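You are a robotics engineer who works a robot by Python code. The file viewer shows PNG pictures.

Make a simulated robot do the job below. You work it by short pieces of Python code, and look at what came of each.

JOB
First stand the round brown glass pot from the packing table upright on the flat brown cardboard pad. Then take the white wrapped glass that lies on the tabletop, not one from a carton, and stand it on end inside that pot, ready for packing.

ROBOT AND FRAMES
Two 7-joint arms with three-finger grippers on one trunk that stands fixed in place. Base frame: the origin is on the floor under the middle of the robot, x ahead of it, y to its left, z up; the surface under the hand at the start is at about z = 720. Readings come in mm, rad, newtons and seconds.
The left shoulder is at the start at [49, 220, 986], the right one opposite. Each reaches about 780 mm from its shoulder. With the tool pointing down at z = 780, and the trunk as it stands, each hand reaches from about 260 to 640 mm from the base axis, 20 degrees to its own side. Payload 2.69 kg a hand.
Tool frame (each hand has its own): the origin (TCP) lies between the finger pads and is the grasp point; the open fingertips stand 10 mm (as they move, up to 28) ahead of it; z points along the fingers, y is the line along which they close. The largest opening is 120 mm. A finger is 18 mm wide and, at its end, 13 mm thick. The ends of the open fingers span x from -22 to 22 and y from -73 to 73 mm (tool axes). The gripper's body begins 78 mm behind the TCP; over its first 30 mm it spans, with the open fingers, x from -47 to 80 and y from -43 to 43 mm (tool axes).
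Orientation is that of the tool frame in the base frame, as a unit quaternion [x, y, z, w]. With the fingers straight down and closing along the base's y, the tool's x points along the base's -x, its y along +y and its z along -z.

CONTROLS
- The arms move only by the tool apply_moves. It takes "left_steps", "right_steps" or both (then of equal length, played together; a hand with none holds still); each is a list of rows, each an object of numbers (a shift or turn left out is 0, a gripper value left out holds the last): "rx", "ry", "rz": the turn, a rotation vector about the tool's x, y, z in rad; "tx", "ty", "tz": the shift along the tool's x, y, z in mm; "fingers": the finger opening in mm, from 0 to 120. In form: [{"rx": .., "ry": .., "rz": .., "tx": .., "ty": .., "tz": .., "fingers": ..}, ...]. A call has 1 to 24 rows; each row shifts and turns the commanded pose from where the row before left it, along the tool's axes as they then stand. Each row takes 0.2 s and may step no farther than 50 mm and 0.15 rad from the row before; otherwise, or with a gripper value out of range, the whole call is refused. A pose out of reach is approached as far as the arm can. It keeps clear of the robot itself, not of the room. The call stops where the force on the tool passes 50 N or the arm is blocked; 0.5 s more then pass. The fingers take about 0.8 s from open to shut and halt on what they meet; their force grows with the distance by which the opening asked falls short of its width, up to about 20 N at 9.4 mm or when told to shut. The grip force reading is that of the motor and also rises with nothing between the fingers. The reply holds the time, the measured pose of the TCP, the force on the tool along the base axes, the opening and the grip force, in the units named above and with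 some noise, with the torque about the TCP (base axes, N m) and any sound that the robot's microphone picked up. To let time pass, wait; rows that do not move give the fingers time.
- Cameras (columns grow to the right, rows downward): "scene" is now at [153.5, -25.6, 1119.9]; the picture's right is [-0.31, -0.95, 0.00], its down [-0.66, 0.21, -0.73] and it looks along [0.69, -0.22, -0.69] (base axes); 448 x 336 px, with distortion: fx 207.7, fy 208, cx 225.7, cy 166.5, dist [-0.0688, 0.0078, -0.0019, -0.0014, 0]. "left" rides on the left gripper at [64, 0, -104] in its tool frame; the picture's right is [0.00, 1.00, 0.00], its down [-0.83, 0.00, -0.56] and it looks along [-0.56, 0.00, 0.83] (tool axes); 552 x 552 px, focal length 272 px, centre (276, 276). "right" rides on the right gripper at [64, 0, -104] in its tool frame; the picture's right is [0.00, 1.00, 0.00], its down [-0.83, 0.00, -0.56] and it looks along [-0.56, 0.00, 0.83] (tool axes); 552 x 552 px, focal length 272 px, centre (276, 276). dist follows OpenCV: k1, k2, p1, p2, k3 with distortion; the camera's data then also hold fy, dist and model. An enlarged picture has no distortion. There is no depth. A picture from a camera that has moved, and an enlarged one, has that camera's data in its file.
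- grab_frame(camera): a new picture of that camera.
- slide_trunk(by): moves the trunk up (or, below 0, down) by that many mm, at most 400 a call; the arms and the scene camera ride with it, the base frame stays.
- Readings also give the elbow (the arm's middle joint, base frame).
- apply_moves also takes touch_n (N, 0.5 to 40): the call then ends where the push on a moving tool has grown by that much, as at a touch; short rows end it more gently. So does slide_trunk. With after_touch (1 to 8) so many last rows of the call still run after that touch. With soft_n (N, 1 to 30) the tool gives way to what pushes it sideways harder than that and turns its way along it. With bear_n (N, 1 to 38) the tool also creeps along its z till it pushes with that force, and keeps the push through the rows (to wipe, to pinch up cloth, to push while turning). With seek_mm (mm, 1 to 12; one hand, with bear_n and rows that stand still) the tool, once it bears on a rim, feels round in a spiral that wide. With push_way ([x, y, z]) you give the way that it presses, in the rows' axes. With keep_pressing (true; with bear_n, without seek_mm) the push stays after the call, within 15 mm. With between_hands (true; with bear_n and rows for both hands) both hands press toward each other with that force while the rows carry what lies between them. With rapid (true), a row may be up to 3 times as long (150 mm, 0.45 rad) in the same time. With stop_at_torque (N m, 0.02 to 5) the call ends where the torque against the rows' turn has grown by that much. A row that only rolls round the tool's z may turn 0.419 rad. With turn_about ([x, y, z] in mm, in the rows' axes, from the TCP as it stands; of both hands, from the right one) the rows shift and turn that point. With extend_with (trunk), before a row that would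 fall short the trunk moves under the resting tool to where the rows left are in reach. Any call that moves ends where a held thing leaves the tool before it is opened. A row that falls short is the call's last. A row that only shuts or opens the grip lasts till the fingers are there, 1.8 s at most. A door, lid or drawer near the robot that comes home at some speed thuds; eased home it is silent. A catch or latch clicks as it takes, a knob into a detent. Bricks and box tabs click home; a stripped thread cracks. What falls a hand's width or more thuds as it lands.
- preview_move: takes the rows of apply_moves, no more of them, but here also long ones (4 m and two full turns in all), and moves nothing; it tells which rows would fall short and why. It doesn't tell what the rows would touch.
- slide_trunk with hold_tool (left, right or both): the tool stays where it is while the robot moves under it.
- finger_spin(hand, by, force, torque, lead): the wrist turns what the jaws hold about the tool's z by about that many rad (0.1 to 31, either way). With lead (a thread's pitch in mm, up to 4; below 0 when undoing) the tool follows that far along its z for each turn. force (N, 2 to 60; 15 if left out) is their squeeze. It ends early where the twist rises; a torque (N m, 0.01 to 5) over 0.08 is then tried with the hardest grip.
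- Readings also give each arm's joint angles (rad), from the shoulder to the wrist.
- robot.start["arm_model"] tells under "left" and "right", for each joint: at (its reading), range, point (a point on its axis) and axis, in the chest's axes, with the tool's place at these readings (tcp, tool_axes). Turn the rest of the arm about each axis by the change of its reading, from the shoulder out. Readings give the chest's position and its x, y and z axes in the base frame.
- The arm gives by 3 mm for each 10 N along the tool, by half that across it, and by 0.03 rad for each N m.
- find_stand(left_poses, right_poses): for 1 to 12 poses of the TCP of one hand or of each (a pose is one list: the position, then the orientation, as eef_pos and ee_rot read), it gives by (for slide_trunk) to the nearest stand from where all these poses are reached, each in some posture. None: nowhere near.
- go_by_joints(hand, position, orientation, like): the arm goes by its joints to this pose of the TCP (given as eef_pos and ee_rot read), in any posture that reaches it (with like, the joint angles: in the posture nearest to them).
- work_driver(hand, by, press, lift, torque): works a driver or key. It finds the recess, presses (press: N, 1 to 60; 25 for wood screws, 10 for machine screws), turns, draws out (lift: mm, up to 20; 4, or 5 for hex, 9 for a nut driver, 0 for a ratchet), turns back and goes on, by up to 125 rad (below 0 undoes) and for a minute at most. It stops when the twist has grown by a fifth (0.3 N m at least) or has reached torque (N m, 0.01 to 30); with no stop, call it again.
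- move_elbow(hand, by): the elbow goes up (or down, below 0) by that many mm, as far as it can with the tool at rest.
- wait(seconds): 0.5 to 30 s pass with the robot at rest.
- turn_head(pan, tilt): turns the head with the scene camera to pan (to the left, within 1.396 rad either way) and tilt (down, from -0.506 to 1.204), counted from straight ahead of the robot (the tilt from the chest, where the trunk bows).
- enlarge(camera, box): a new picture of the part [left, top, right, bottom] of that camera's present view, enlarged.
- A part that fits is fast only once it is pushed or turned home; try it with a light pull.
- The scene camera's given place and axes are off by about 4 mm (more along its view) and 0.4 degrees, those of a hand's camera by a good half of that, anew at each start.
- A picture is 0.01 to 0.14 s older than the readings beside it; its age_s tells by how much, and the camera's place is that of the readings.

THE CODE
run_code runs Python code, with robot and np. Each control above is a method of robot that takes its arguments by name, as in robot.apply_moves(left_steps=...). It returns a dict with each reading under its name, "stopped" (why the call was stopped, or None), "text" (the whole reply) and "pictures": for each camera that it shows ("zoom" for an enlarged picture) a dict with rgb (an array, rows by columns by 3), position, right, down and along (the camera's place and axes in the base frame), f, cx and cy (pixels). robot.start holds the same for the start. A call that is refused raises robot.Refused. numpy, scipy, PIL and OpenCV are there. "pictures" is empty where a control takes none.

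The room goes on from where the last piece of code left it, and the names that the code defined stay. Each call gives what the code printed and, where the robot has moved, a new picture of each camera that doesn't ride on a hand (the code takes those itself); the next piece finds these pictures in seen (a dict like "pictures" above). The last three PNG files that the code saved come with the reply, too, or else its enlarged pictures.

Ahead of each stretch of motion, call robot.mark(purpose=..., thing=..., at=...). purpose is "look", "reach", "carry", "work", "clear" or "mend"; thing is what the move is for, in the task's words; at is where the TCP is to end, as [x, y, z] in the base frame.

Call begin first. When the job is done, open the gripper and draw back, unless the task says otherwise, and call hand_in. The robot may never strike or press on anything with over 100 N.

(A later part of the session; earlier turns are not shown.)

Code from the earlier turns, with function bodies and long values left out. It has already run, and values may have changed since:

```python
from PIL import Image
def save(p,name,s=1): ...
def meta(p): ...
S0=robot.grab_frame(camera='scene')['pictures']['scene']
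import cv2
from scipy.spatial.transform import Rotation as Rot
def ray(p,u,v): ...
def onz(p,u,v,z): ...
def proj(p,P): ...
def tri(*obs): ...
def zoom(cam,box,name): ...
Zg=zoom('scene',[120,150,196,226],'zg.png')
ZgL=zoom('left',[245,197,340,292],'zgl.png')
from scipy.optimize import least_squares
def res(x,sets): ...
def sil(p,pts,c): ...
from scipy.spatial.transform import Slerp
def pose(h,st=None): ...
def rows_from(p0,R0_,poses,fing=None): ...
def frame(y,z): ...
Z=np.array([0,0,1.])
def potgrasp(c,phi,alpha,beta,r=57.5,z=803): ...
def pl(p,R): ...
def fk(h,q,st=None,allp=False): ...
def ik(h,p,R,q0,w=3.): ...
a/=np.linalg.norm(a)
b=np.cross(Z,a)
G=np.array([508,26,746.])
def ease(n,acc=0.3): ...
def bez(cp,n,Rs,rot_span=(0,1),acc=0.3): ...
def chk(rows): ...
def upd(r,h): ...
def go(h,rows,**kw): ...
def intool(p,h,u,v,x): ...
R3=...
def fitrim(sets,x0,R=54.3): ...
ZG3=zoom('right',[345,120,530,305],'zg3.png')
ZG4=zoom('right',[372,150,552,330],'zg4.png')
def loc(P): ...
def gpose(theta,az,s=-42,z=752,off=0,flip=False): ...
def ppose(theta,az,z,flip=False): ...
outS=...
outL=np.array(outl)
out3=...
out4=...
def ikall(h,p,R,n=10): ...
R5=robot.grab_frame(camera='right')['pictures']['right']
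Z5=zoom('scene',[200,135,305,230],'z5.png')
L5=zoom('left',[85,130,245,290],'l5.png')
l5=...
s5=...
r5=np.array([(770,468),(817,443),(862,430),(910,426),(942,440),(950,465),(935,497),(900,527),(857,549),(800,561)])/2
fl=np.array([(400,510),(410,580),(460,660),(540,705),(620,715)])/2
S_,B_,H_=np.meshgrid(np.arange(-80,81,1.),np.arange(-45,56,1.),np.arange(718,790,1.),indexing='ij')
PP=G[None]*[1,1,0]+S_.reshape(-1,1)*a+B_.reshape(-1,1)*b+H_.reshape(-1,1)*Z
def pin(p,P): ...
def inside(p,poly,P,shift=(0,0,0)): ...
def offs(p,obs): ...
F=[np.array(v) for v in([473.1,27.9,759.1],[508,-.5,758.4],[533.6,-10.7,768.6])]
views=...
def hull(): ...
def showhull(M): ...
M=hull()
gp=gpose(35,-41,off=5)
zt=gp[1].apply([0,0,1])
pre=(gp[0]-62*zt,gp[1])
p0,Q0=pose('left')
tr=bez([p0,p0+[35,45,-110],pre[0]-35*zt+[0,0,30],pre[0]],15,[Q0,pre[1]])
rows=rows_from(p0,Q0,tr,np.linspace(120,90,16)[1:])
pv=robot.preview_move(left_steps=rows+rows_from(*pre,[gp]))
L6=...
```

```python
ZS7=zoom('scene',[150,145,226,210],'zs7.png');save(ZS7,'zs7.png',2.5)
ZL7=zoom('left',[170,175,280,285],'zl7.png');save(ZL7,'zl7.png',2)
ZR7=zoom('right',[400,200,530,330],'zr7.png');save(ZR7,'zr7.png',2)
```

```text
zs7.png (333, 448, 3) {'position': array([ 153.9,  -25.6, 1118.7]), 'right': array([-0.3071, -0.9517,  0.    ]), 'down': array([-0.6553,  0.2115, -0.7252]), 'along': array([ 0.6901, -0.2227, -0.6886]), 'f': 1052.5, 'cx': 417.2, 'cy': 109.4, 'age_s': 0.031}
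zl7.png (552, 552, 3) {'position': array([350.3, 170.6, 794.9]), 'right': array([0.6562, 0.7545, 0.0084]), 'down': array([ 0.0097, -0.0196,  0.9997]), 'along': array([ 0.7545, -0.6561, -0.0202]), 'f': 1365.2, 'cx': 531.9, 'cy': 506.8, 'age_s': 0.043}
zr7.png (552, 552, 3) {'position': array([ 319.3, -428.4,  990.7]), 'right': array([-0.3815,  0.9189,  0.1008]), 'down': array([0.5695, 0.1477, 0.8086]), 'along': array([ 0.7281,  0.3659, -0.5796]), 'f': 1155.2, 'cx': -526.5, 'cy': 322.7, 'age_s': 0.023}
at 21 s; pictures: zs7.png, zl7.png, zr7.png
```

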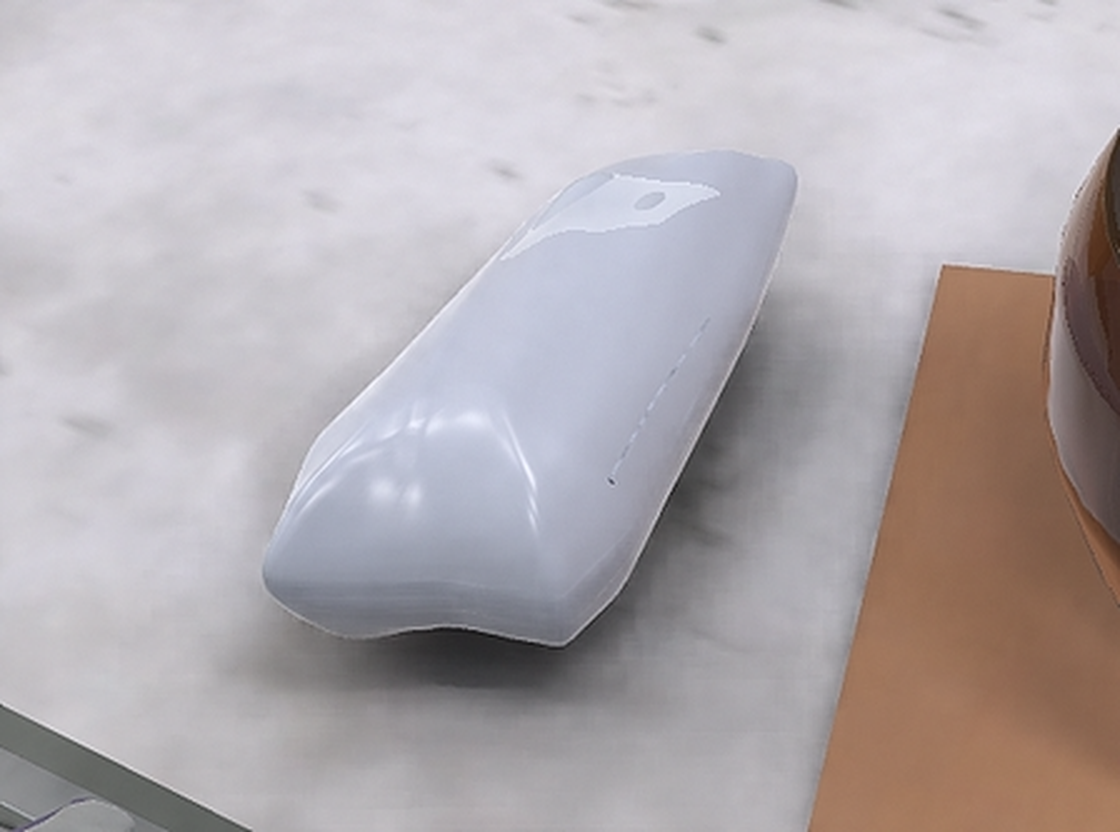

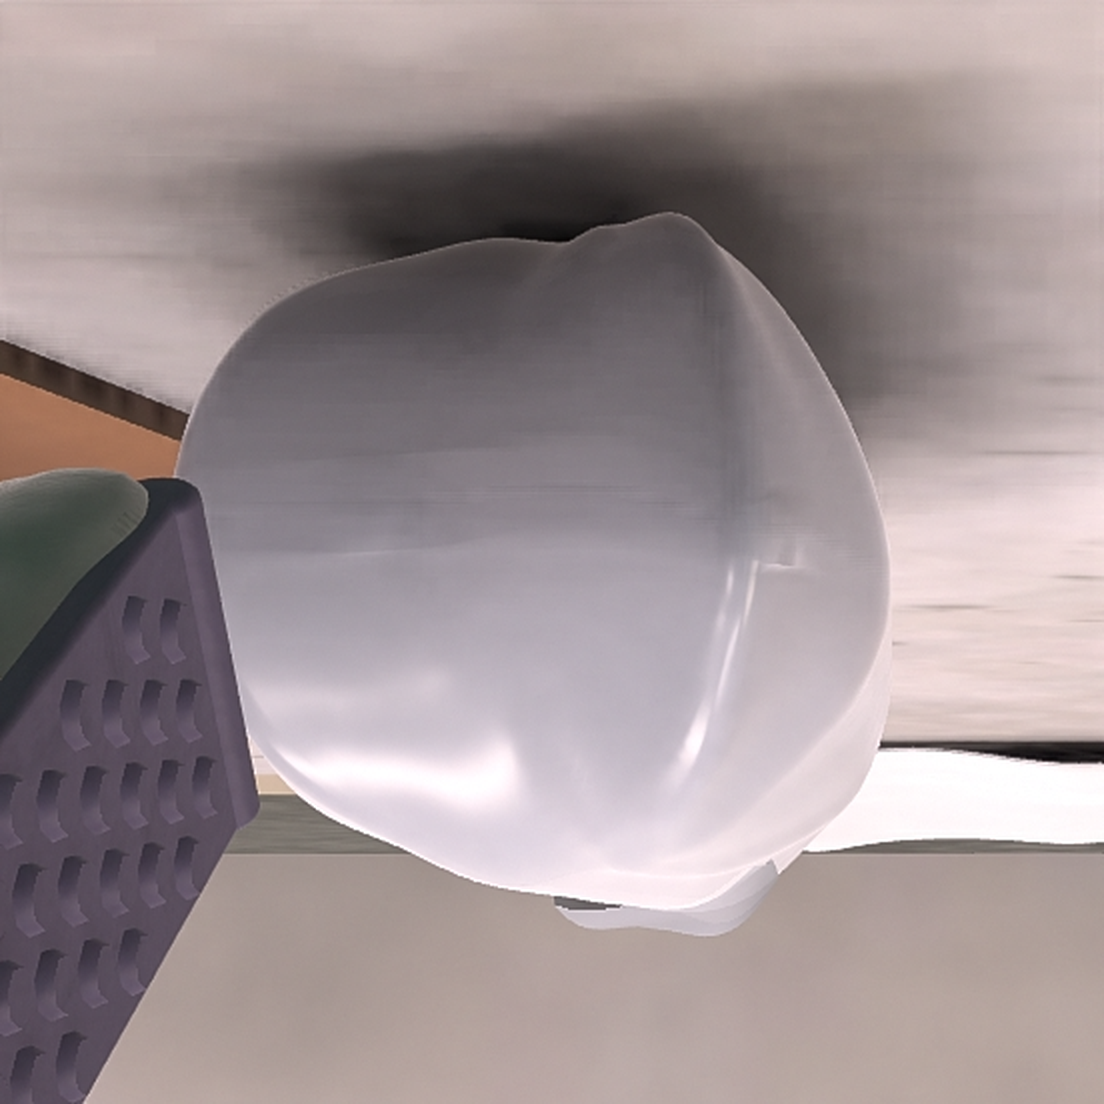

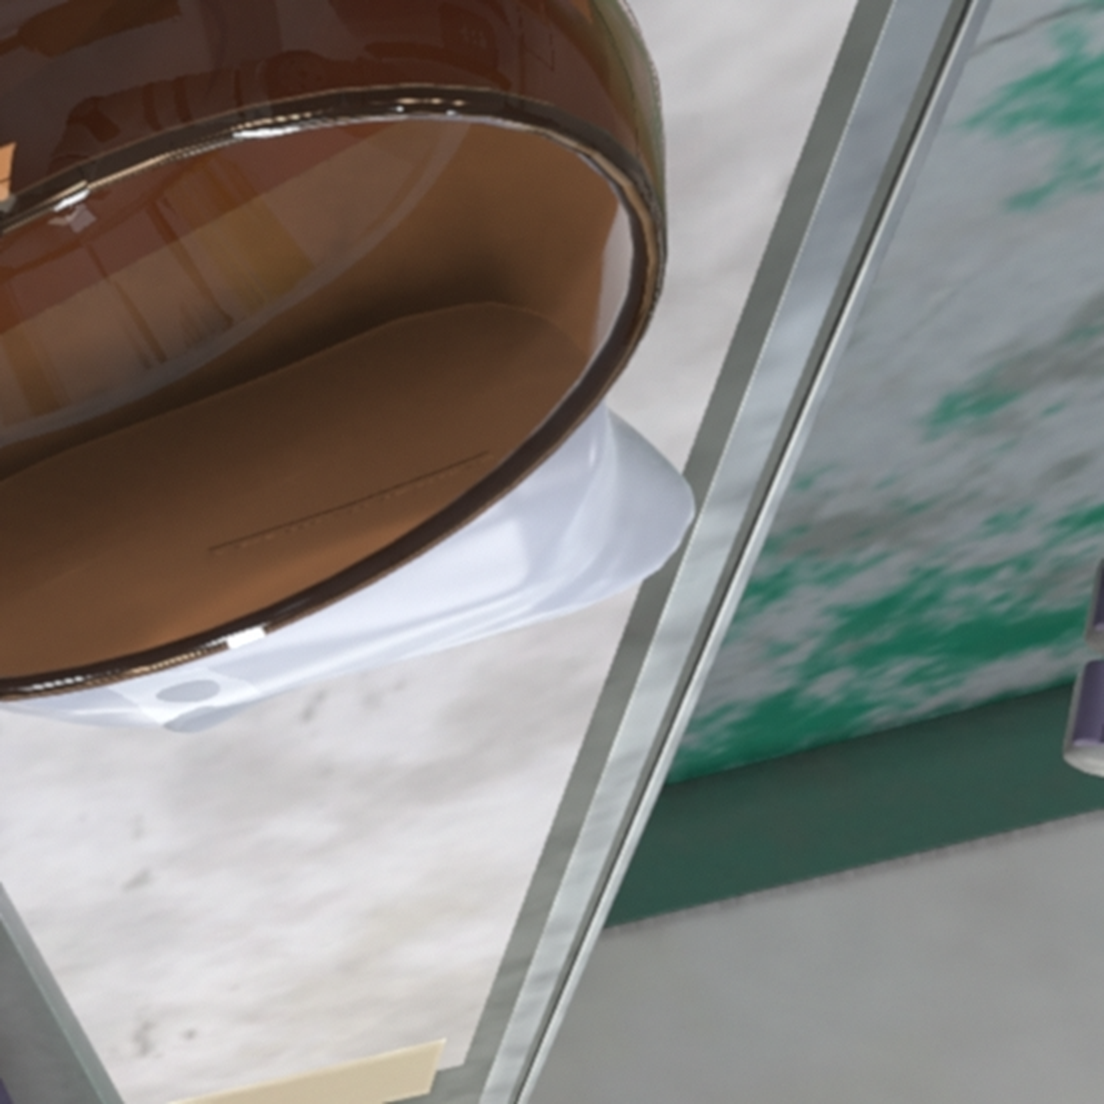

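```python
old=[(590,492),(708,343),(730,222),(526,281),(277,570),(815,198)]
new=[(611,482),(708,320),(720,192),(503,259),(264,575),(796,168)]
zz=[759.1,758.4,768.6,770,755,754.5]
A_=np.array([onz(Zg,u/2.5,v/2.5,z-1.3) for (u,v),z in zip(old,zz)])-views[0][2];B2=np.array([onz(ZS7,u/2.5,v/2.5,z-1.3) for (u,v),z in zip(new,zz)])-views[0][2]
def T(x,P): return Rot.from_euler('z',x[2]).apply(P-G)+G+[x[0],x[1],0]
r=least_squares(lambda x:(T(x,A_)-B2)[:,:2].ravel(),[0,0,0]);mv=r.x;print(mv[:2],np.degrees(mv[2]),r.fun.round(1))
print('dash via right',tri((ZS7,611/2.5,482/2.5),(ZR7,490/2,453/2)),T(mv,F[0]),tri((ZS7,708/2.5,320/2.5),(ZR7,208/2,552/2)),T(mv,F[1]))
out7=np.array([(176,475),(195,400),(245,325),(320,280),(420,252),(495,237),(565,241),(600,226),(670,211),(700,225),(725,255),(780,305),(835,395),(875,490),(890,600),(888,710),(868,785),(810,845),(775,885),(745,925),(705,937),(590,928),(555,897),(470,880),(340,828),(275,775),(215,660),(180,560)])/2
out7s=np.array([(263,572),(280,520),(315,440),(380,372),(470,283),(520,230),(570,183),(640,157),(720,150),(790,162),(798,185),(780,255),(745,350),(690,460),(625,585),(565,646),(500,638),(445,628),(350,640),(305,625),(272,595)])/2.5
P2=T(mv,PP)
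M2=M&inside(ZL7,out7,P2)&inside(ZS7,out7s,P2,views[0][2]);showhull(M2)
print('pad d from left',tri((L6,237/2,384/2),(L5,1039/2,463/2),(R3,664/2,223/2)),onz(L6,237/2,384/2,721))
print('new centre',T(mv,G+5*b))
```

```text
[ 15.27818639 -72.56006964] 2.016832246120292 [ 0.1  0.6 -0.8  0.   0.5 -0.1  0.4 -0.3 -0.2 -0.5 -0.   0.1]
dash via right (array([485.06569332, -49.27764523, 762.32859269]), [1.7, 1.7]) [488.33293897 -45.88948562 759.1       ] (array([521.80168404, -75.50465938, 761.26184529]), [1.5, 1.5]) [524.21080339 -73.04365371 758.4       ]
Traceback (most recent call last):
  File "code24", line 11, in <module>
    M2=M&inside(ZL7,out7,P2)&inside(ZS7,out7s,P2,views[0][2]);showhull(M2)
       ~^~~~~~~~~~~~~~~~~~~~
ValueError: operands could not be broadcast together with shapes (161,101,72) (1170792,)
at 21 s; pictures: none, as the robot has not moved
```

```python
M2=M&(inside(ZL7,out7,P2)&inside(ZS7,out7s,P2,views[0][2])).reshape(M.shape);showhull(M2)
print('pad d from left',tri((L6,237/2,384/2),(L5,1039/2,463/2),(R3,664/2,223/2)),onz(L6,237/2,384/2,721))
print('new centre',T(mv,G+5*b))
Rm=Rot.from_euler('z',mv[2]);a2=Rm.apply(a);b2=Rm.apply(b);G2=T(mv,G)
for s in (-42,-34):
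    o=[]
    for u,v in out7:
        c,d=ray(ZL7,u,v);P=c+d*((G2+s*a2-c)@a2)/(d@a2);o.append((round((P-G2)@b2),round(P[2])))
    print(s,o)
```

```text
pad d from left (array([429.99935687, -66.7352773 , 720.9326853 ]), [1.8, 3.3, 2.0]) [432.61514941 -70.08854409 721.        ]
new centre [526.24972985 -42.53888456 746.        ]
-42 [(-22, 743), (-20, 737), (-16, 731), (-9, 727), (-1, 725), (6, 724), (12, 724), (15, 723), (21, 722), (24, 723), (26, 726), (30, 730), (35, 738), (38, 746), (40, 756), (39, 765), (38, 771), (33, 776), (30, 779), (27, 783), (24, 784), (14, 783), (11, 780), (4, 779), (-8, 774), (-13, 769), (-19, 759), (-22, 751)]
-34 [(-25, 742), (-24, 735), (-19, 728), (-12, 725), (-3, 722), (4, 721), (10, 722), (13, 721), (19, 720), (22, 721), (24, 724), (29, 728), (34, 736), (37, 745), (38, 754), (38, 764), (36, 770), (31, 775), (28, 779), (25, 782), (22, 783), (12, 782), (9, 780), (1, 778), (-11, 773), (-16, 768), (-22, 758), (-25, 749)]
at 21 s; pictures: hull.png
```

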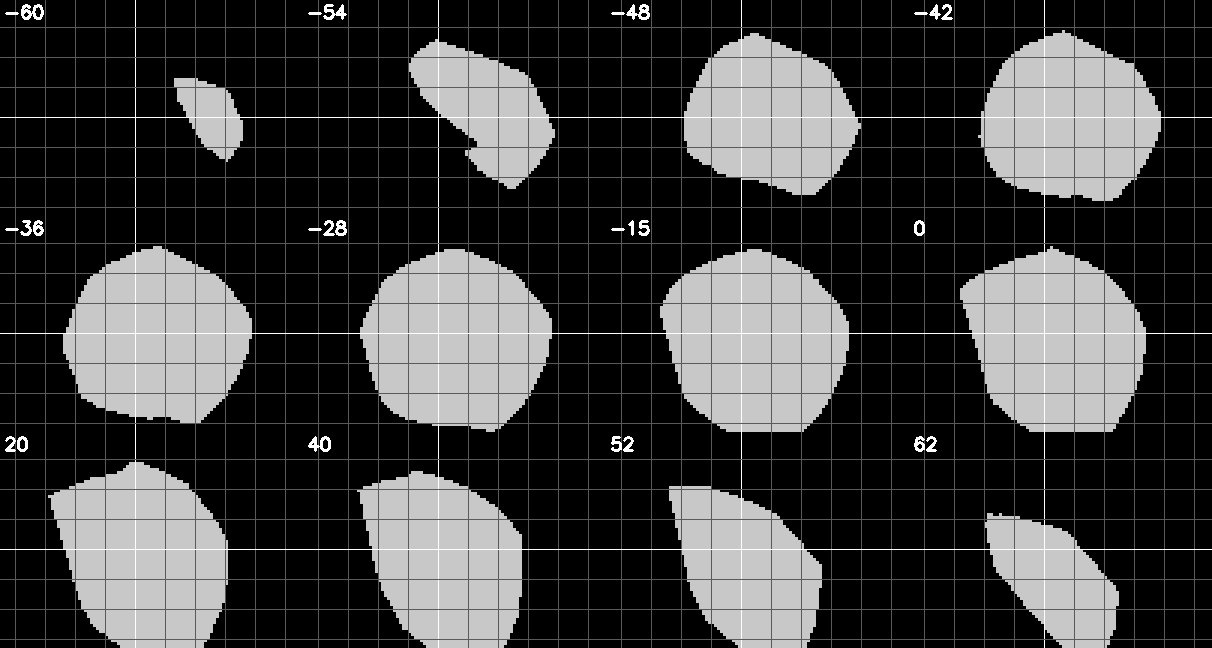

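```python
az=np.radians(-39);a3=np.array([np.cos(az),np.sin(az),0]);b3=np.cross(Z,a3);th=np.radians(35)
pg=G2-43.5*a2+7*b2;pg[2]=754
gp=(pg,frame(b3,np.cos(th)*a3-np.sin(th)*Z));zt=gp[1].apply([0,0,1])
p0,Q0=pose('left')
tr=bez([p0,p0-40*b3+15*a3,pg-75*a3+22*Z,pg],10,[Q0,gp[1]])
rows=rows_from(p0,Q0,tr);chk(rows)
print([(round((t[0]-G2)@a2),round((t[0]-G2)@b2),round(t[0][2])) for t in tr])
up=ppose(35,95,945)
pv=robot.preview_move(left_steps=rows+rows_from(*gp,bez([gp[0],gp[0]+[0,0,130],up[0]+[10,100,10],up[0]],12,[gp[1],up[1]],rot_span=(0.08,.95),acc=.01)+[ppose(35,95,835)]));print(pv['text'])
if 'every row is in reach' in pv['text']:
    robot.mark(purpose='reach',thing='white wrapped glass',at=[float(v) for v in pg])
    go('left',rows)
    L8=robot.grab_frame(camera='left')['pictures']['left'];save(L8,'l8.png',2)
    ZS8=zoom('scene',[115,140,230,225],'zs8.png');save(ZS8,'zs8.png',2.5)
```

```text
rows 10 max step 17.1 max turn 0.004
[(-146, 58, 786), (-142, 47, 785), (-133, 33, 783), (-121, 22, 779), (-106, 15, 774), (-91, 11, 769), (-75, 9, 763), (-59, 8, 759), (-48, 7, 755), (-44, 7, 754)]
every row is in reach
stopped: None
clock: 23.7
left_eef_pos: [493.3, -16.0, 754.5]
left_ee_rot: [0.298, 0.836, -0.158, 0.433]
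left_contact_force: [0.7, -0.6, -0.5]
left_ft_torque: [0.0, 0.01, 0.0]
left_width: 89.2
left_gripper_force: 0.0
left_joint angles: [1.913, 0.576, 1.304, 2.033, -2.742, -0.81, 1.316]
left_elbow: [307.0, 358.4, 952.4]
left joints allow a turn about the tool's z of: [4.712, -2.793]
trunk travel left (down, up): [-355.0, 83.0]
chest position: [30.6, -0.7, 993.8]
chest axes: [[0.9059, 0.0, -0.4235], [0.0, 1.0, 0.0], [0.4235, 0.0, 0.9059]]
head pan, tilt: [-0.312, 0.759]
zs8.png (333, 448, 3) {'position': array([ 153.9,  -25.6, 1118.7]), 'right': array([-0.3071, -0.9517,  0.    ]), 'down': array([-0.6553,  0.2114, -0.7252]), 'along': array([ 0.6901, -0.2227, -0.6886]), 'f': 790.3, 'cx': 431.4, 'cy': 103.2, 'age_s': 0.04}
at 24 s; pictures: scene, l8.png, zs8.png
```

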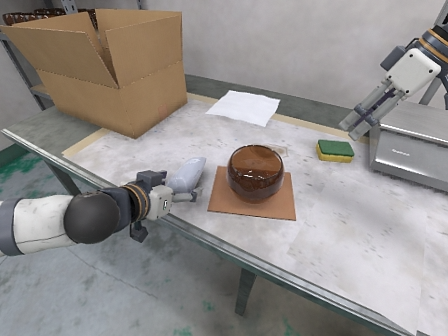

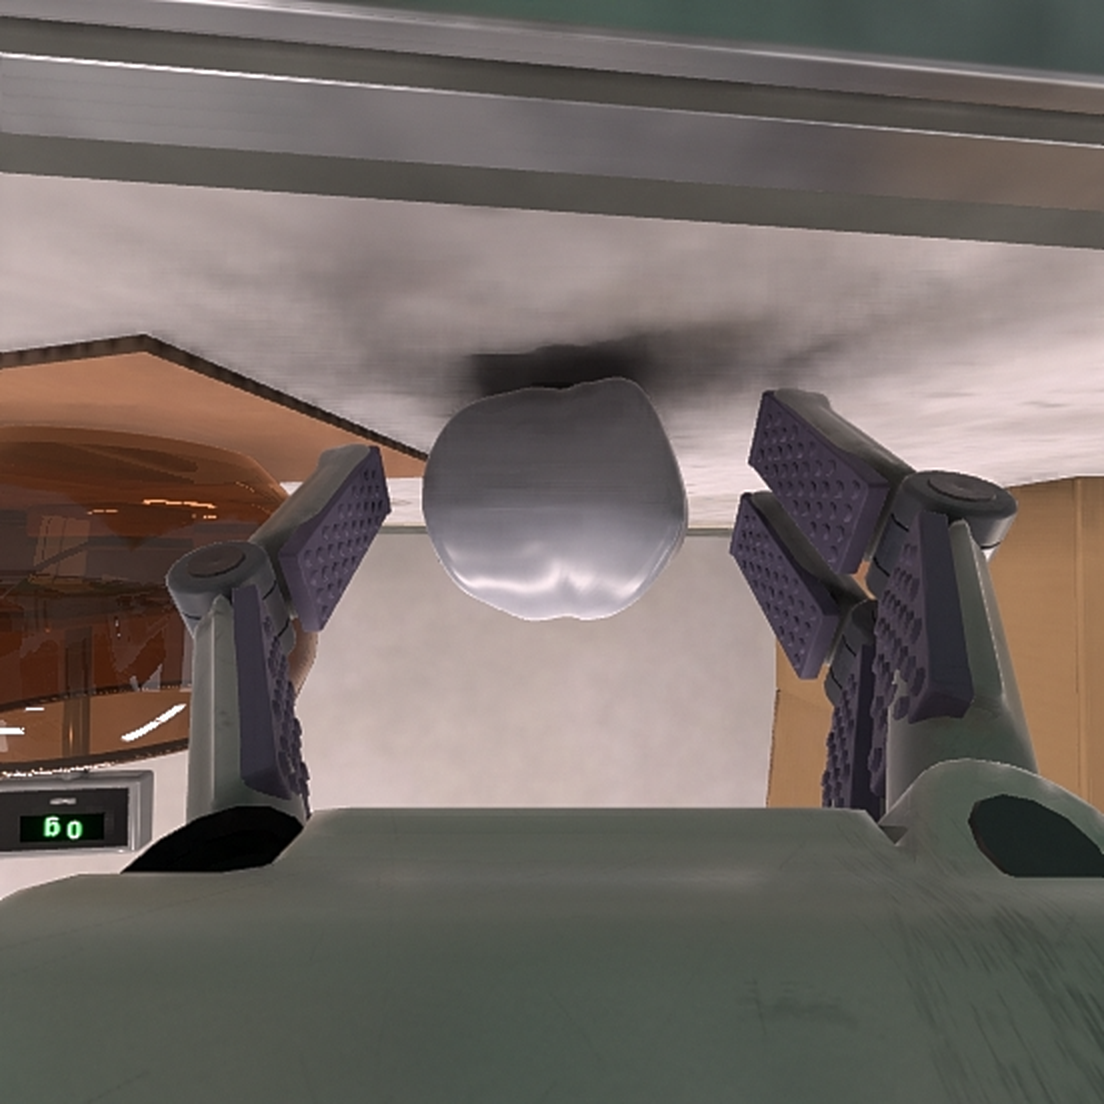

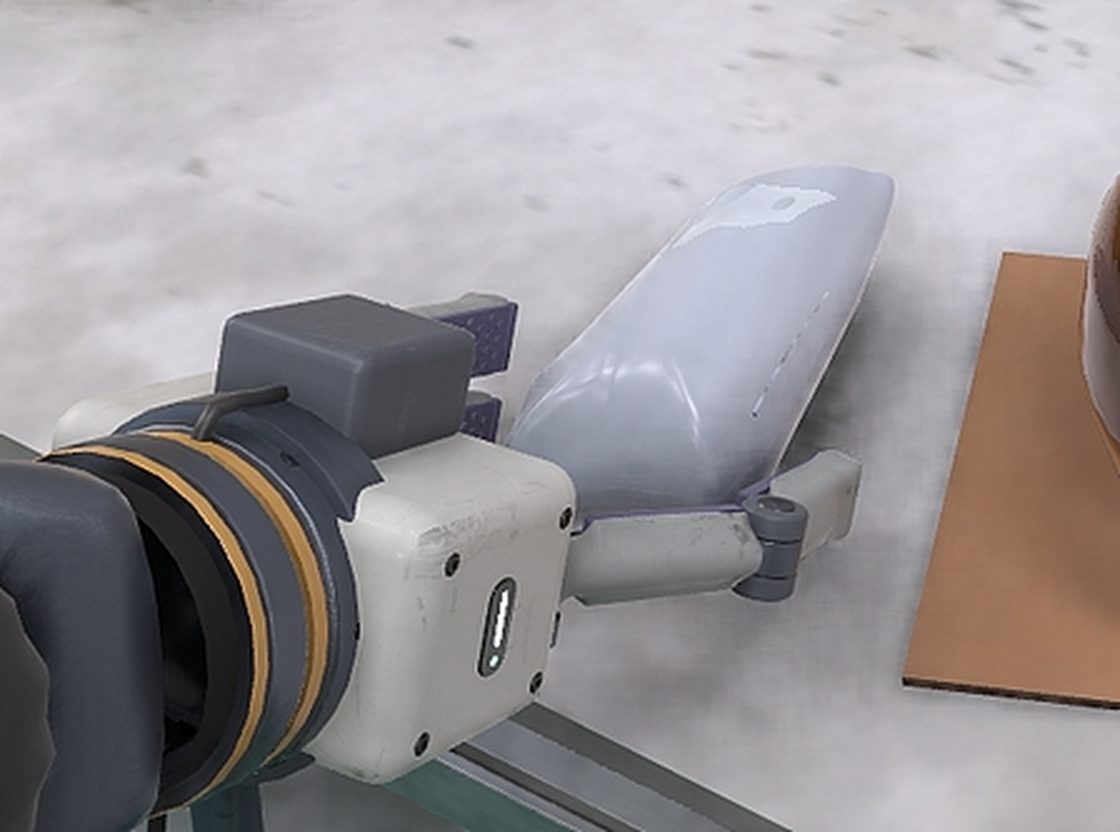

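```python
robot.mark(purpose='reach',thing='white wrapped glass',at=[float(v) for v in pg])
go('left',[dict(fingers=44)])
L9=robot.grab_frame(camera='left')['pictures']['left'];save(L9,'l9.png',2)
ZS9=zoom('scene',[115,140,230,225],'zs9.png');save(ZS9,'zs9.png',2.5)
ZR9=zoom('right',[400,200,530,330],'zr9.png');save(ZR9,'zr9.png',2)
```

```text
stopped: None
clock: 24.6
left_eef_pos: [493.0, -16.3, 754.7]
left_ee_rot: [0.299, 0.836, -0.158, 0.432]
left_contact_force: [0.3, -0.9, 0.7]
left_mean force: [-0.08, -0.13, 0.29]
left_ft_torque: [-0.03, 0.01, -0.04]
left_width: 61.2
left_gripper_force: 20.3
left_joint angles: [1.913, 0.576, 1.304, 2.033, -2.742, -0.808, 1.316]
left_elbow: [307.0, 358.4, 952.4]
left joints allow a turn about the tool's z of: [4.712, -2.793]
trunk travel left (down, up): [-355.0, 83.0]
chest position: [30.6, -0.7, 993.8]
chest axes: [[0.9059, 0.0, -0.4235], [0.0, 1.0, 0.0], [0.4235, 0.0, 0.9059]]
head pan, tilt: [-0.312, 0.759]
zs9.png (333, 448, 3) {'position': array([ 153.9,  -25.6, 1118.7]), 'right': array([-0.3071, -0.9517,  0.    ]), 'down': array([-0.6552,  0.2115, -0.7252]), 'along': array([ 0.6902, -0.2227, -0.6885]), 'f': 790.3, 'cx': 431.4, 'cy': 103.2, 'age_s': 0.021}
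zr9.png (552, 552, 3) {'position': array([ 319.2, -428.4,  990.7]), 'right': array([-0.3814,  0.9189,  0.1009]), 'down': array([0.5694, 0.1475, 0.8087]), 'along': array([ 0.7282,  0.3659, -0.5795]), 'f': 1155.2, 'cx': -526.5, 'cy': 322.7, 'age_s': 0.046}
at 25 s; pictures: scene, l9.png, zs9.png, zr9.png
```

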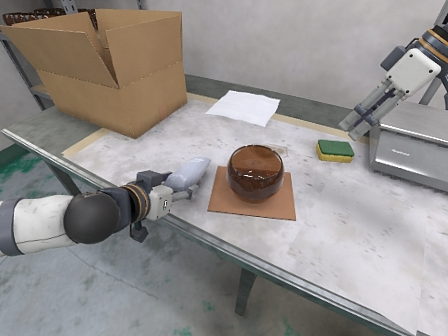

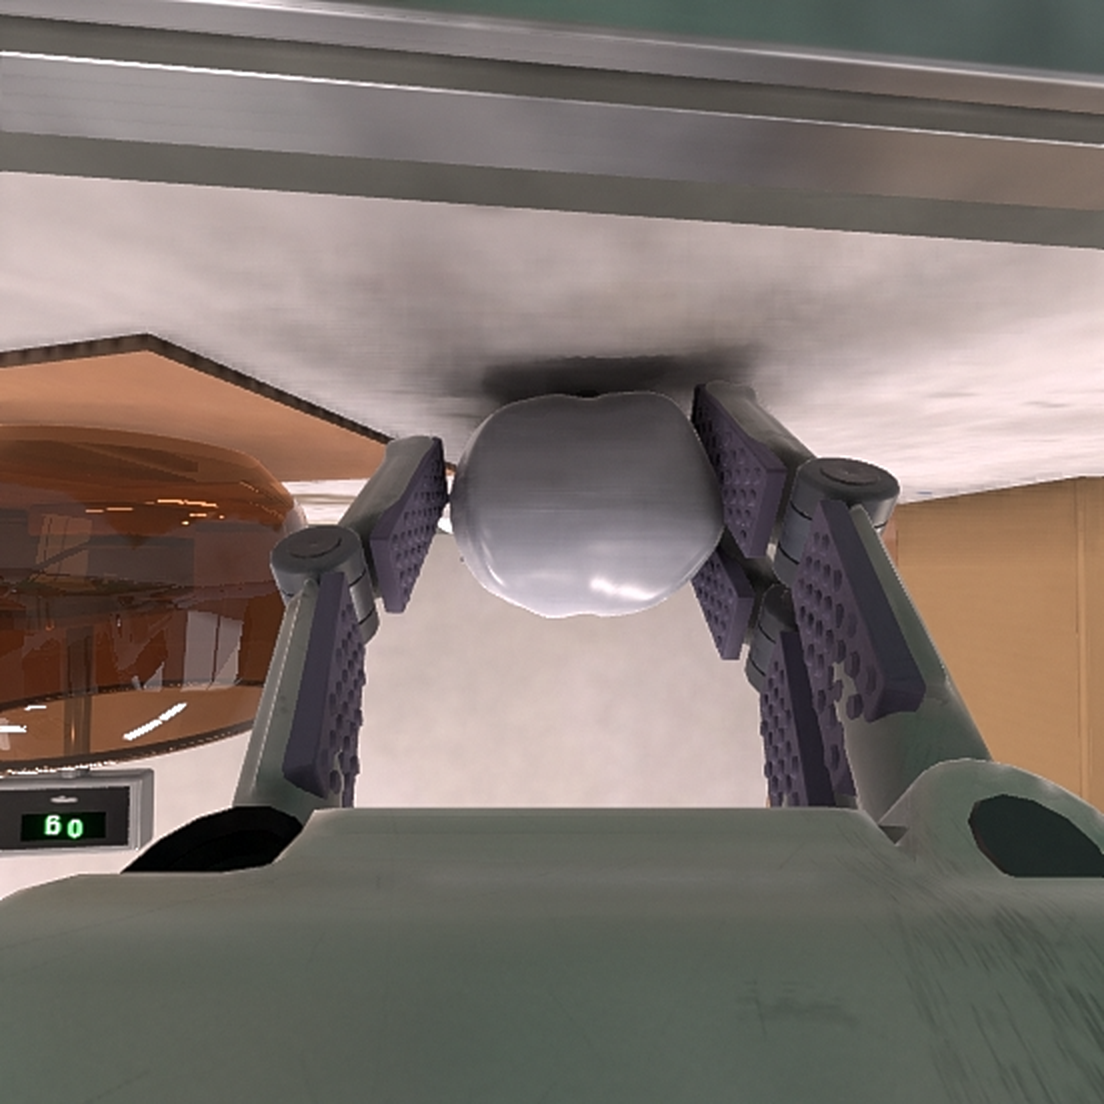

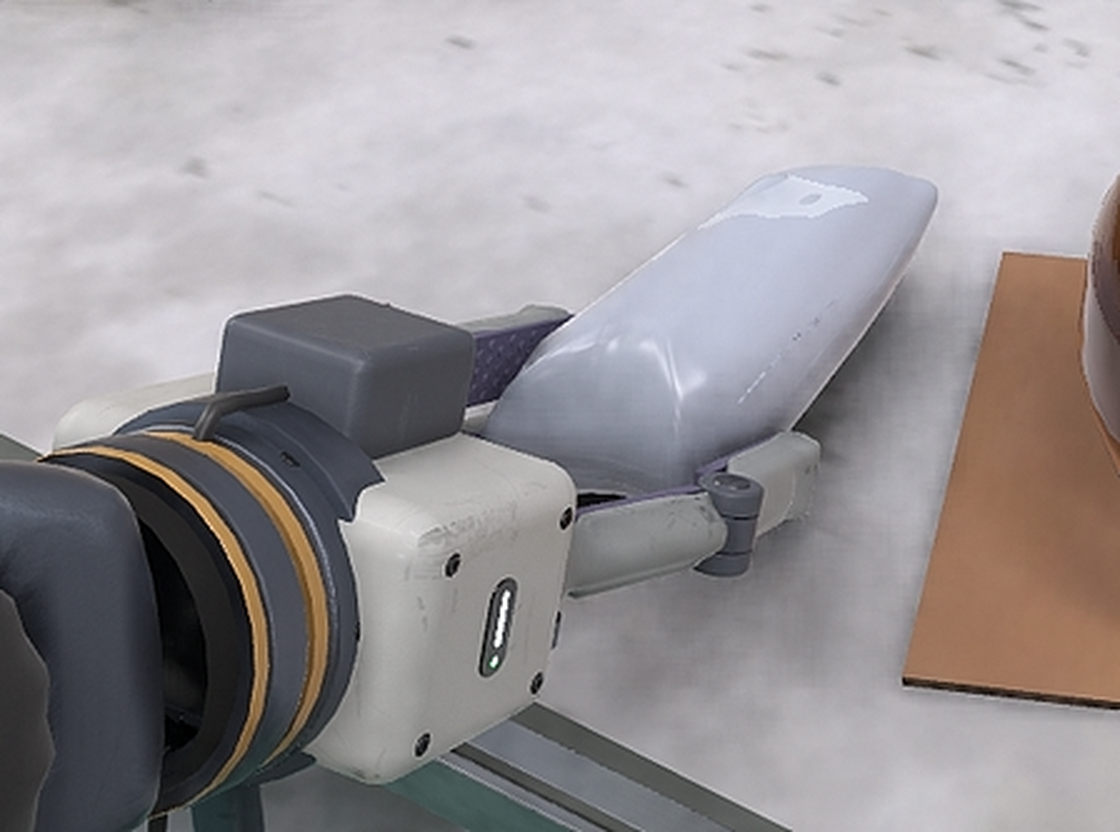

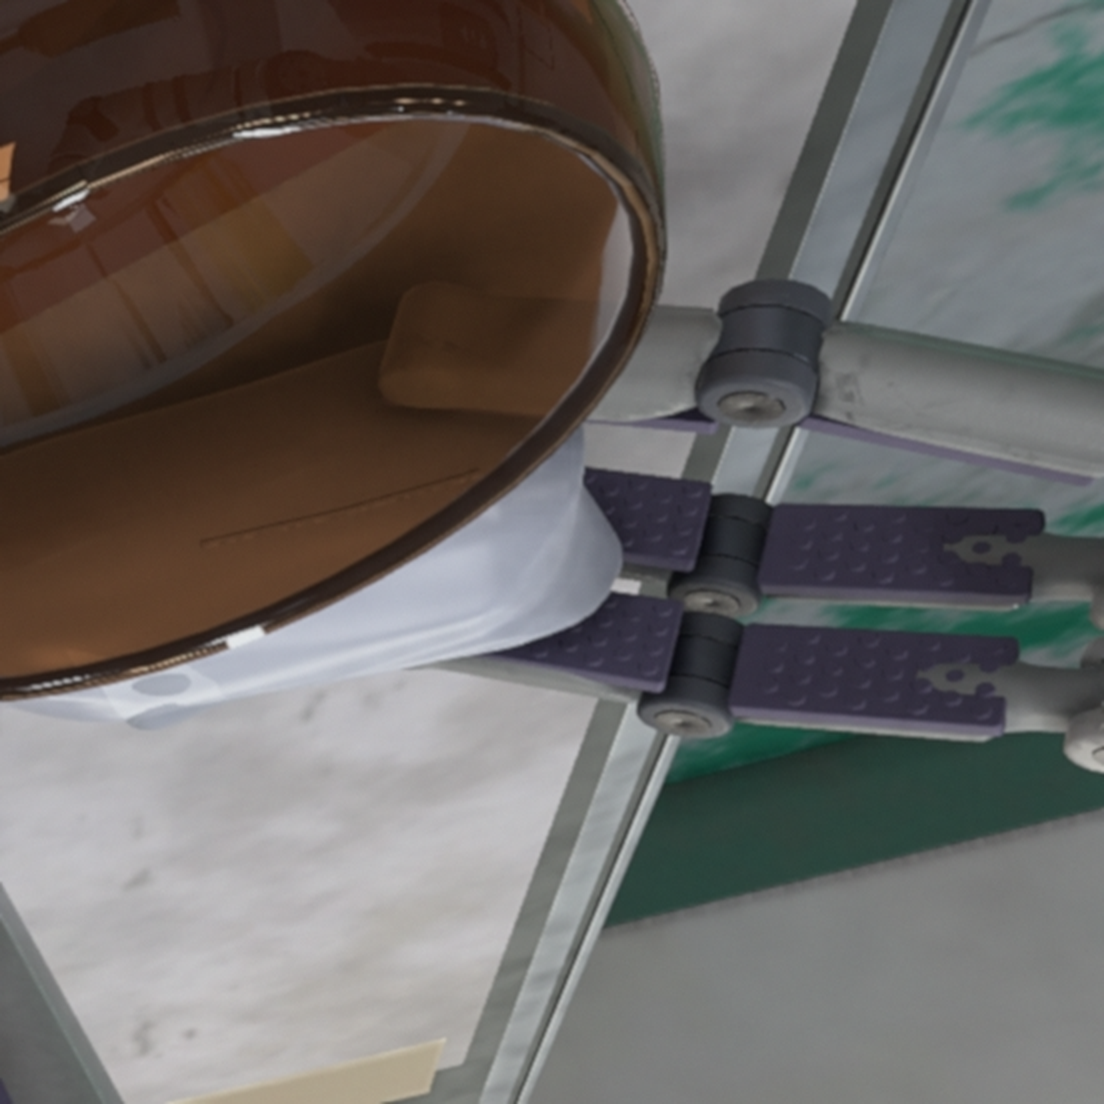

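```python
def T6(x,P): return Rot.from_rotvec(x[3:]).apply(P-G)+G+x[:3]
# features in the first lying frame
FM=A_.copy()
n8={0:(754,414),1:(826,293),2:(836,198),3:(675,246),5:(893,179)}
n9={0:(738,403),1:(831,302),2:(868,199),3:(699,227),5:(936,187)}
for p,nn in((ZS8,n8),(ZS9,n9)):
    k=list(nn);Bq=np.array([onz(p,nn[i][0]/2.5,nn[i][1]/2.5,zz[i]-1.3) for i in k])-views[0][2]
    r=least_squares(lambda x:(T(x,A_[k])-Bq)[:,:2].ravel(),[0,0,0]);print(r.x[:2].round(1),np.degrees(r.x[2]).round(1),r.fun.round(1))
mv9=r.x
P,Q=pose('left')
top=T(mv9,G-38*a+7*b+2*Z);bot=T(mv9,G+42*a+2.5*b+1*Z);tip=T(mv9,np.array([548.8,-30.9,754.5]))
tt=lambda X:Q.inv().apply(X-P)
top_t,bot_t,tip_t=tt(top),tt(bot),tt(tip);d_t=(bot_t-top_t)/np.linalg.norm(bot_t-top_t)
print(top_t.round(1),bot_t.round(1),tip_t.round(1),d_t.round(3))
from scipy.ndimage import binary_erosion
ell=((B_-(7-(S_+38)*.056))**2+(H_-747.5)**2)<33**2
Ms=M2&ell;surf=(Ms&~binary_erosion(Ms)).ravel();GP0=PP[surf][::9];GT=tt(T(mv9,GP0))
FT=tt(T(mv9,A_));P9,Q9=P,Q
def place(az,ztip,c=np.array([455,-189.]),d=None,topt=None):
    d=d_t if d is None else d;topt=top_t if topt is None else topt
    R=ppose(35,az,0)[1];v=R.apply(d);ax=np.cross(v,-Z);R=Rot.from_rotvec(ax/np.linalg.norm(ax)*np.arccos(-v[2]))*R
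    p=np.r_[c,0]-R.apply(topt);p[2]=ztip-R.apply(GT)[:,2].min();return p,R
def clear(tr):
    o=[]
    for p,R in tr:
        W=p+R.apply(GT);rad=np.hypot(W[:,0]-455,W[:,1]+189)
        o.append((int(W[:,2].min()-720),int(np.hypot(np.maximum(rad-65,0),np.maximum(W[:,2]-821,0)).min())))
    return o
for az in (85,92,100,108):
    up=place(az,838);dn=place(az,727)
    tr=bez([gp[0],gp[0]+[0,0,140],up[0]+[15,90,15],up[0]],20,[gp[1],up[1]],rot_span=(0.04,1),acc=.2)
    print(az,up[0].round(),dn[0].round(),up[1].apply([0,0,1]).round(2),np.degrees((gp[1].inv()*up[1]).magnitude()).round(),robot.preview_move(left_steps=rows_from(*gp,tr+[place(az,780),dn,(dn[0]-dn[1].apply([0,0,70])+[0,0,20],dn[1])]))['text'][:300])
print(clear(tr))
```

```text
[ 15.2 -72.7] 2.1 [-0.2  0.4 -0.9 -0.4  1.  -0.2  0.   0.2  0.1  0. ]
[ 18.9 -75.6] -9.0 [-0.6  1.2  1.3 -2.4  0.3  0.4 -0.3  0.7 -0.7  0.1]
[-0.7  8.2 12.6] [-45.2  -7.4  77.4] [-63.9 -32.4  91.2] [-0.555 -0.194  0.809]
85 [ 466. -183.  962.] [ 466. -183.  851.] [-0.21 -0.55 -0.81] 149.0 left hand would fall short: row 19, 20 (row 19: the arm would meet the robot's body; short by 11.0 mm and 0.087 rad; another posture of the arm reaches the last pose; with extend_with the robot looks for a place from which the rows are in reach)
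92 [ 465. -182.  962.] [ 465. -182.  851.] [-0.14 -0.57 -0.81] 153.0 every row is in reach
100 [ 464. -181.  962.] [ 464. -181.  851.] [-0.06 -0.58 -0.81] 159.0 every row is in reach
108 [ 463. -180.  962.] [ 463. -180.  851.] [ 0.02 -0.59 -0.81] 165.0 every row is in reach
[(0, 59), (10, 59), (20, 67), (30, 75), (40, 77), (49, 75), (57, 71), (64, 69), (71, 67), (78, 65), (84, 63), (90, 55), (96, 43), (102, 27), (107, 9), (111, 10), (114, 13), (116, 15), (117, 16), (118, 17)]
at 25 s; pictures: scene
```

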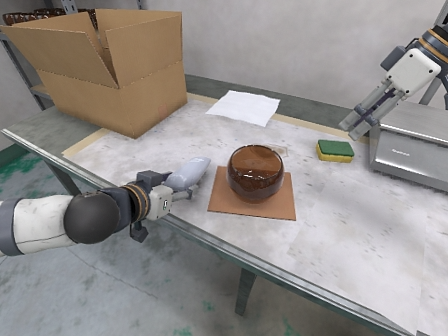

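```python
up=place(100,842);dn=place(100,727)
slc=Slerp([0,1],Rot.concatenate([gp[1],up[1]]))
lift=(gp[0]+[-1,-1,45],slc(0.08))
tr=bez([gp[0],lift[0]],5,[gp[1],lift[1]],rot_span=(0.15,1))
rows=rows_from(*gp,tr);chk(rows);print(clear(tr))
robot.mark(purpose='carry',thing='white wrapped glass',at=[float(v) for v in dn[0]])
go('left',rows)
L10=robot.grab_frame(camera='left')['pictures']['left'];save(L10,'l10.png',2)
ZS10=zoom('scene',[115,120,230,205],'zs10.png')
def overlay(p,W,name,s,col=(255,0,0),extra=None):
    im=np.array(Image.fromarray(np.asarray(p['rgb']).astype('uint8')).resize((int(p['rgb'].shape[1]*s),int(p['rgb'].shape[0]*s)),Image.LANCZOS))
    for u,v in proj(p,W)*s: cv2.circle(im,(int(u),int(v)),3,col,-1)
    if extra is not None:
        cv2.polylines(im,[cv2.convexHull((proj(p,extra)*s).astype(np.int32))],True,(0,255,0),1)
    Image.fromarray(im).save(name)
P,Q=pose('left');overlay(ZS10,P+Q.apply(FT)+views[0][2],'zs10.png',2.5,extra=P+Q.apply(GT)+views[0][2])
```

```text
rows 5 max step 11.5 max turn 0.067
[(2, 59), (12, 62), (21, 65), (29, 69), (33, 70)]
stopped: None
clock: 26.1
left_eef_pos: [491.4, -15.1, 801.1]
left_ee_rot: [0.204, 0.879, -0.171, 0.395]
left_contact_force: [-1.2, 1.5, -1.2]
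left_ft_torque: [0.03, 0.07, -0.01]
left_width: 61.2
left_gripper_force: 19.9
left_joint angles: [2.025, 0.555, 1.389, 2.068, -2.475, -0.944, 1.405]
left_elbow: [311.5, 351.1, 986.4]
left joints allow a turn about the tool's z of: [5.411, -2.618]
trunk travel left (down, up): [-355.0, 83.0]
chest position: [30.7, -0.7, 993.8]
chest axes: [[0.9059, 0.0, -0.4236], [0.0, 1.0, 0.0], [0.4236, 0.0, 0.9059]]
head pan, tilt: [-0.312, 0.759]
zs10.png (333, 448, 3) {'position': array([ 154. ,  -25.5, 1118.7]), 'right': array([-0.3071, -0.9517,  0.    ]), 'down': array([-0.6553,  0.2114, -0.7251]), 'along': array([ 0.6901, -0.2227, -0.6886]), 'f': 792.9, 'cx': 431.4, 'cy': 181.2, 'age_s': 0.016}
at 26 s; pictures: scene, l10.png, zs10.png
```

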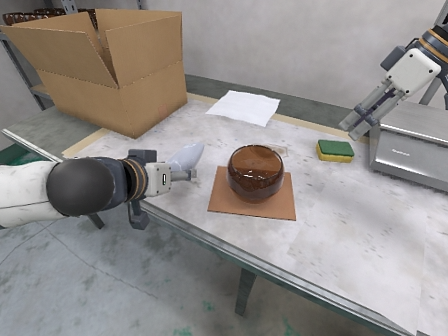

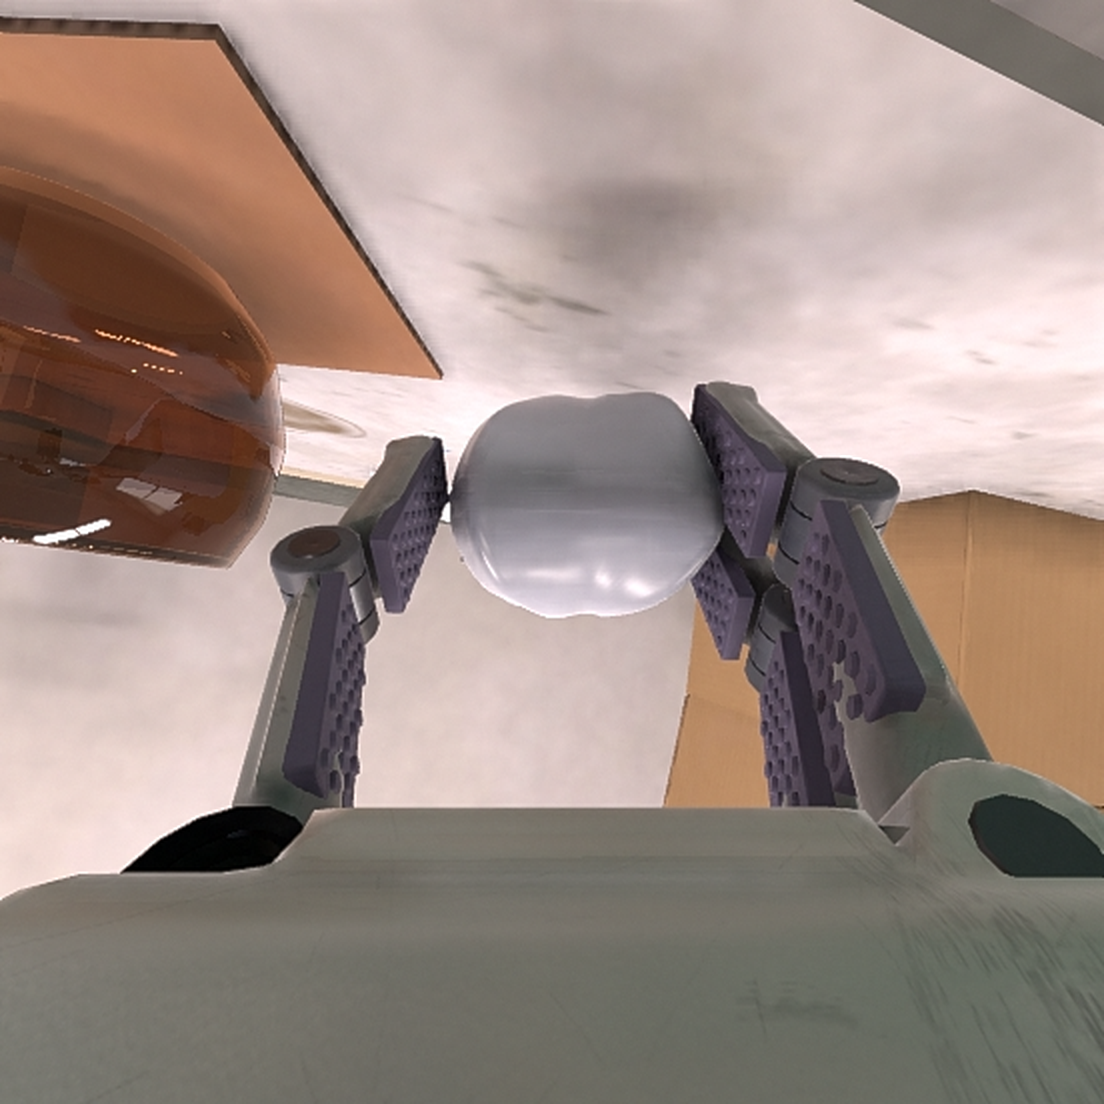

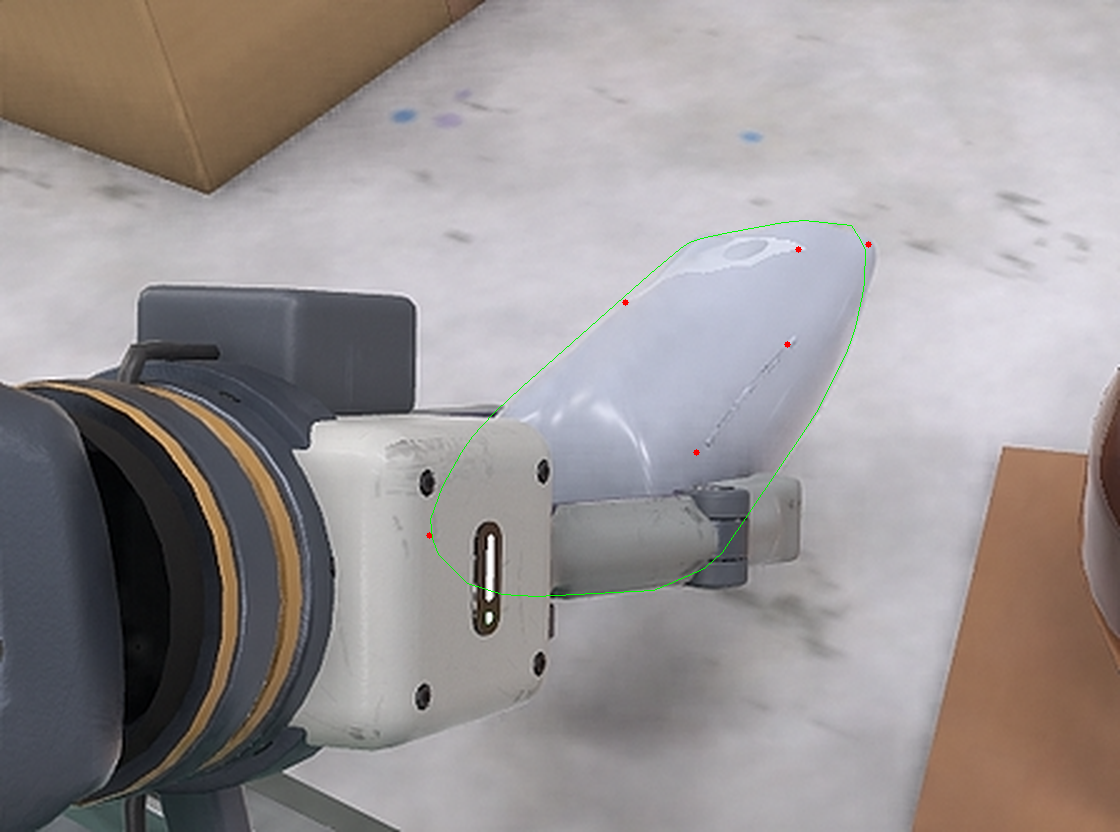

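```python
tr=bez([lift[0],lift[0]+[0,0,115],up[0]+[15,85,25],up[0]],22,[lift[1],up[1]],acc=.22)
rows=rows_from(*lift,tr);chk(rows);print(clear(tr))
pv=robot.preview_move(left_steps=rows+rows_from(*up,[place(100,780),dn]));print(pv['text'])
if 'every row is in reach' in pv['text']:
    robot.mark(purpose='carry',thing='white wrapped glass',at=[float(v) for v in dn[0]])
    go('left',rows);print(up[0],up[1].as_quat())
    L11=robot.grab_frame(camera='left')['pictures']['left'];save(L11,'l11.png',2)
    ZS11=zoom('scene',[180,50,330,215],'zs11.png')
    ZR11=zoom('right',[300,150,552,402],'zr11.png')
    P,Q=pose('left');overlay(ZS11,P+Q.apply(FT)+views[0][2],'zs11.png',2.5,extra=P+Q.apply(GT)+views[0][2])
    overlay(ZR11,P+Q.apply(FT),'zr11.png',2,extra=P+Q.apply(GT))
```

```text
rows 22 max step 14.9 max turn 0.138
[(34, 71), (38, 74), (44, 78), (52, 80), (59, 78), (65, 77), (72, 77), (78, 76), (84, 74), (90, 73), (95, 70), (100, 64), (105, 54), (109, 41), (113, 27), (117, 16), (119, 18), (121, 20), (122, 21), (122, 21), (122, 21), (122, 21)]
every row is in reach
stopped: None
clock: 30.8
left_eef_pos: [463.8, -178.5, 967.7]
left_ee_rot: [0.745, -0.589, 0.168, 0.263]
left_contact_force: [-0.2, -0.2, -1.6]
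left_ft_torque: [0.0, 0.01, -0.01]
left_width: 61.2
left_gripper_force: 19.5
left_joint angles: [2.218, -0.129, 1.892, 0.892, -1.234, -1.396, 2.889]
left_elbow: [326.6, 154.6, 1051.3]
left joints allow a turn about the tool's z of: [5.934, -0.175]
trunk travel left (down, up): [-355.0, 83.0]
chest position: [32.3, 1.4, 992.9]
chest axes: [[0.9048, 0.0, -0.4258], [0.0, 1.0, -0.0001], [0.4258, 0.0001, 0.9048]]
head pan, tilt: [-0.312, 0.759]
[ 463.80896973 -180.83307269  965.64361839] [ 0.74706144 -0.58863158  0.16597263  0.2605094 ]
zs11.png (333, 448, 3) {'position': array([ 154.5,  -25.5, 1117.5]), 'right': array([-3.071e-01, -9.517e-01,  1.000e-04]), 'down': array([-0.6554,  0.2113, -0.7252]), 'along': array([ 0.6901, -0.2227, -0.6886]), 'f': 405.5, 'cx': 163.3, 'cy': 235.7, 'age_s': 0.034}
zr11.png (552, 552, 3) {'position': array([ 319.4, -428.2,  990.8]), 'right': array([-0.3815,  0.9189,  0.1006]), 'down': array([0.5693, 0.1478, 0.8087]), 'along': array([ 0.7282,  0.3659, -0.5796]), 'f': 595.9, 'cx': -52.6, 'cy': 276.0, 'age_s': 0.026}
at 31 s; pictures: scene, l11.png, zs11.png, zr11.png
```

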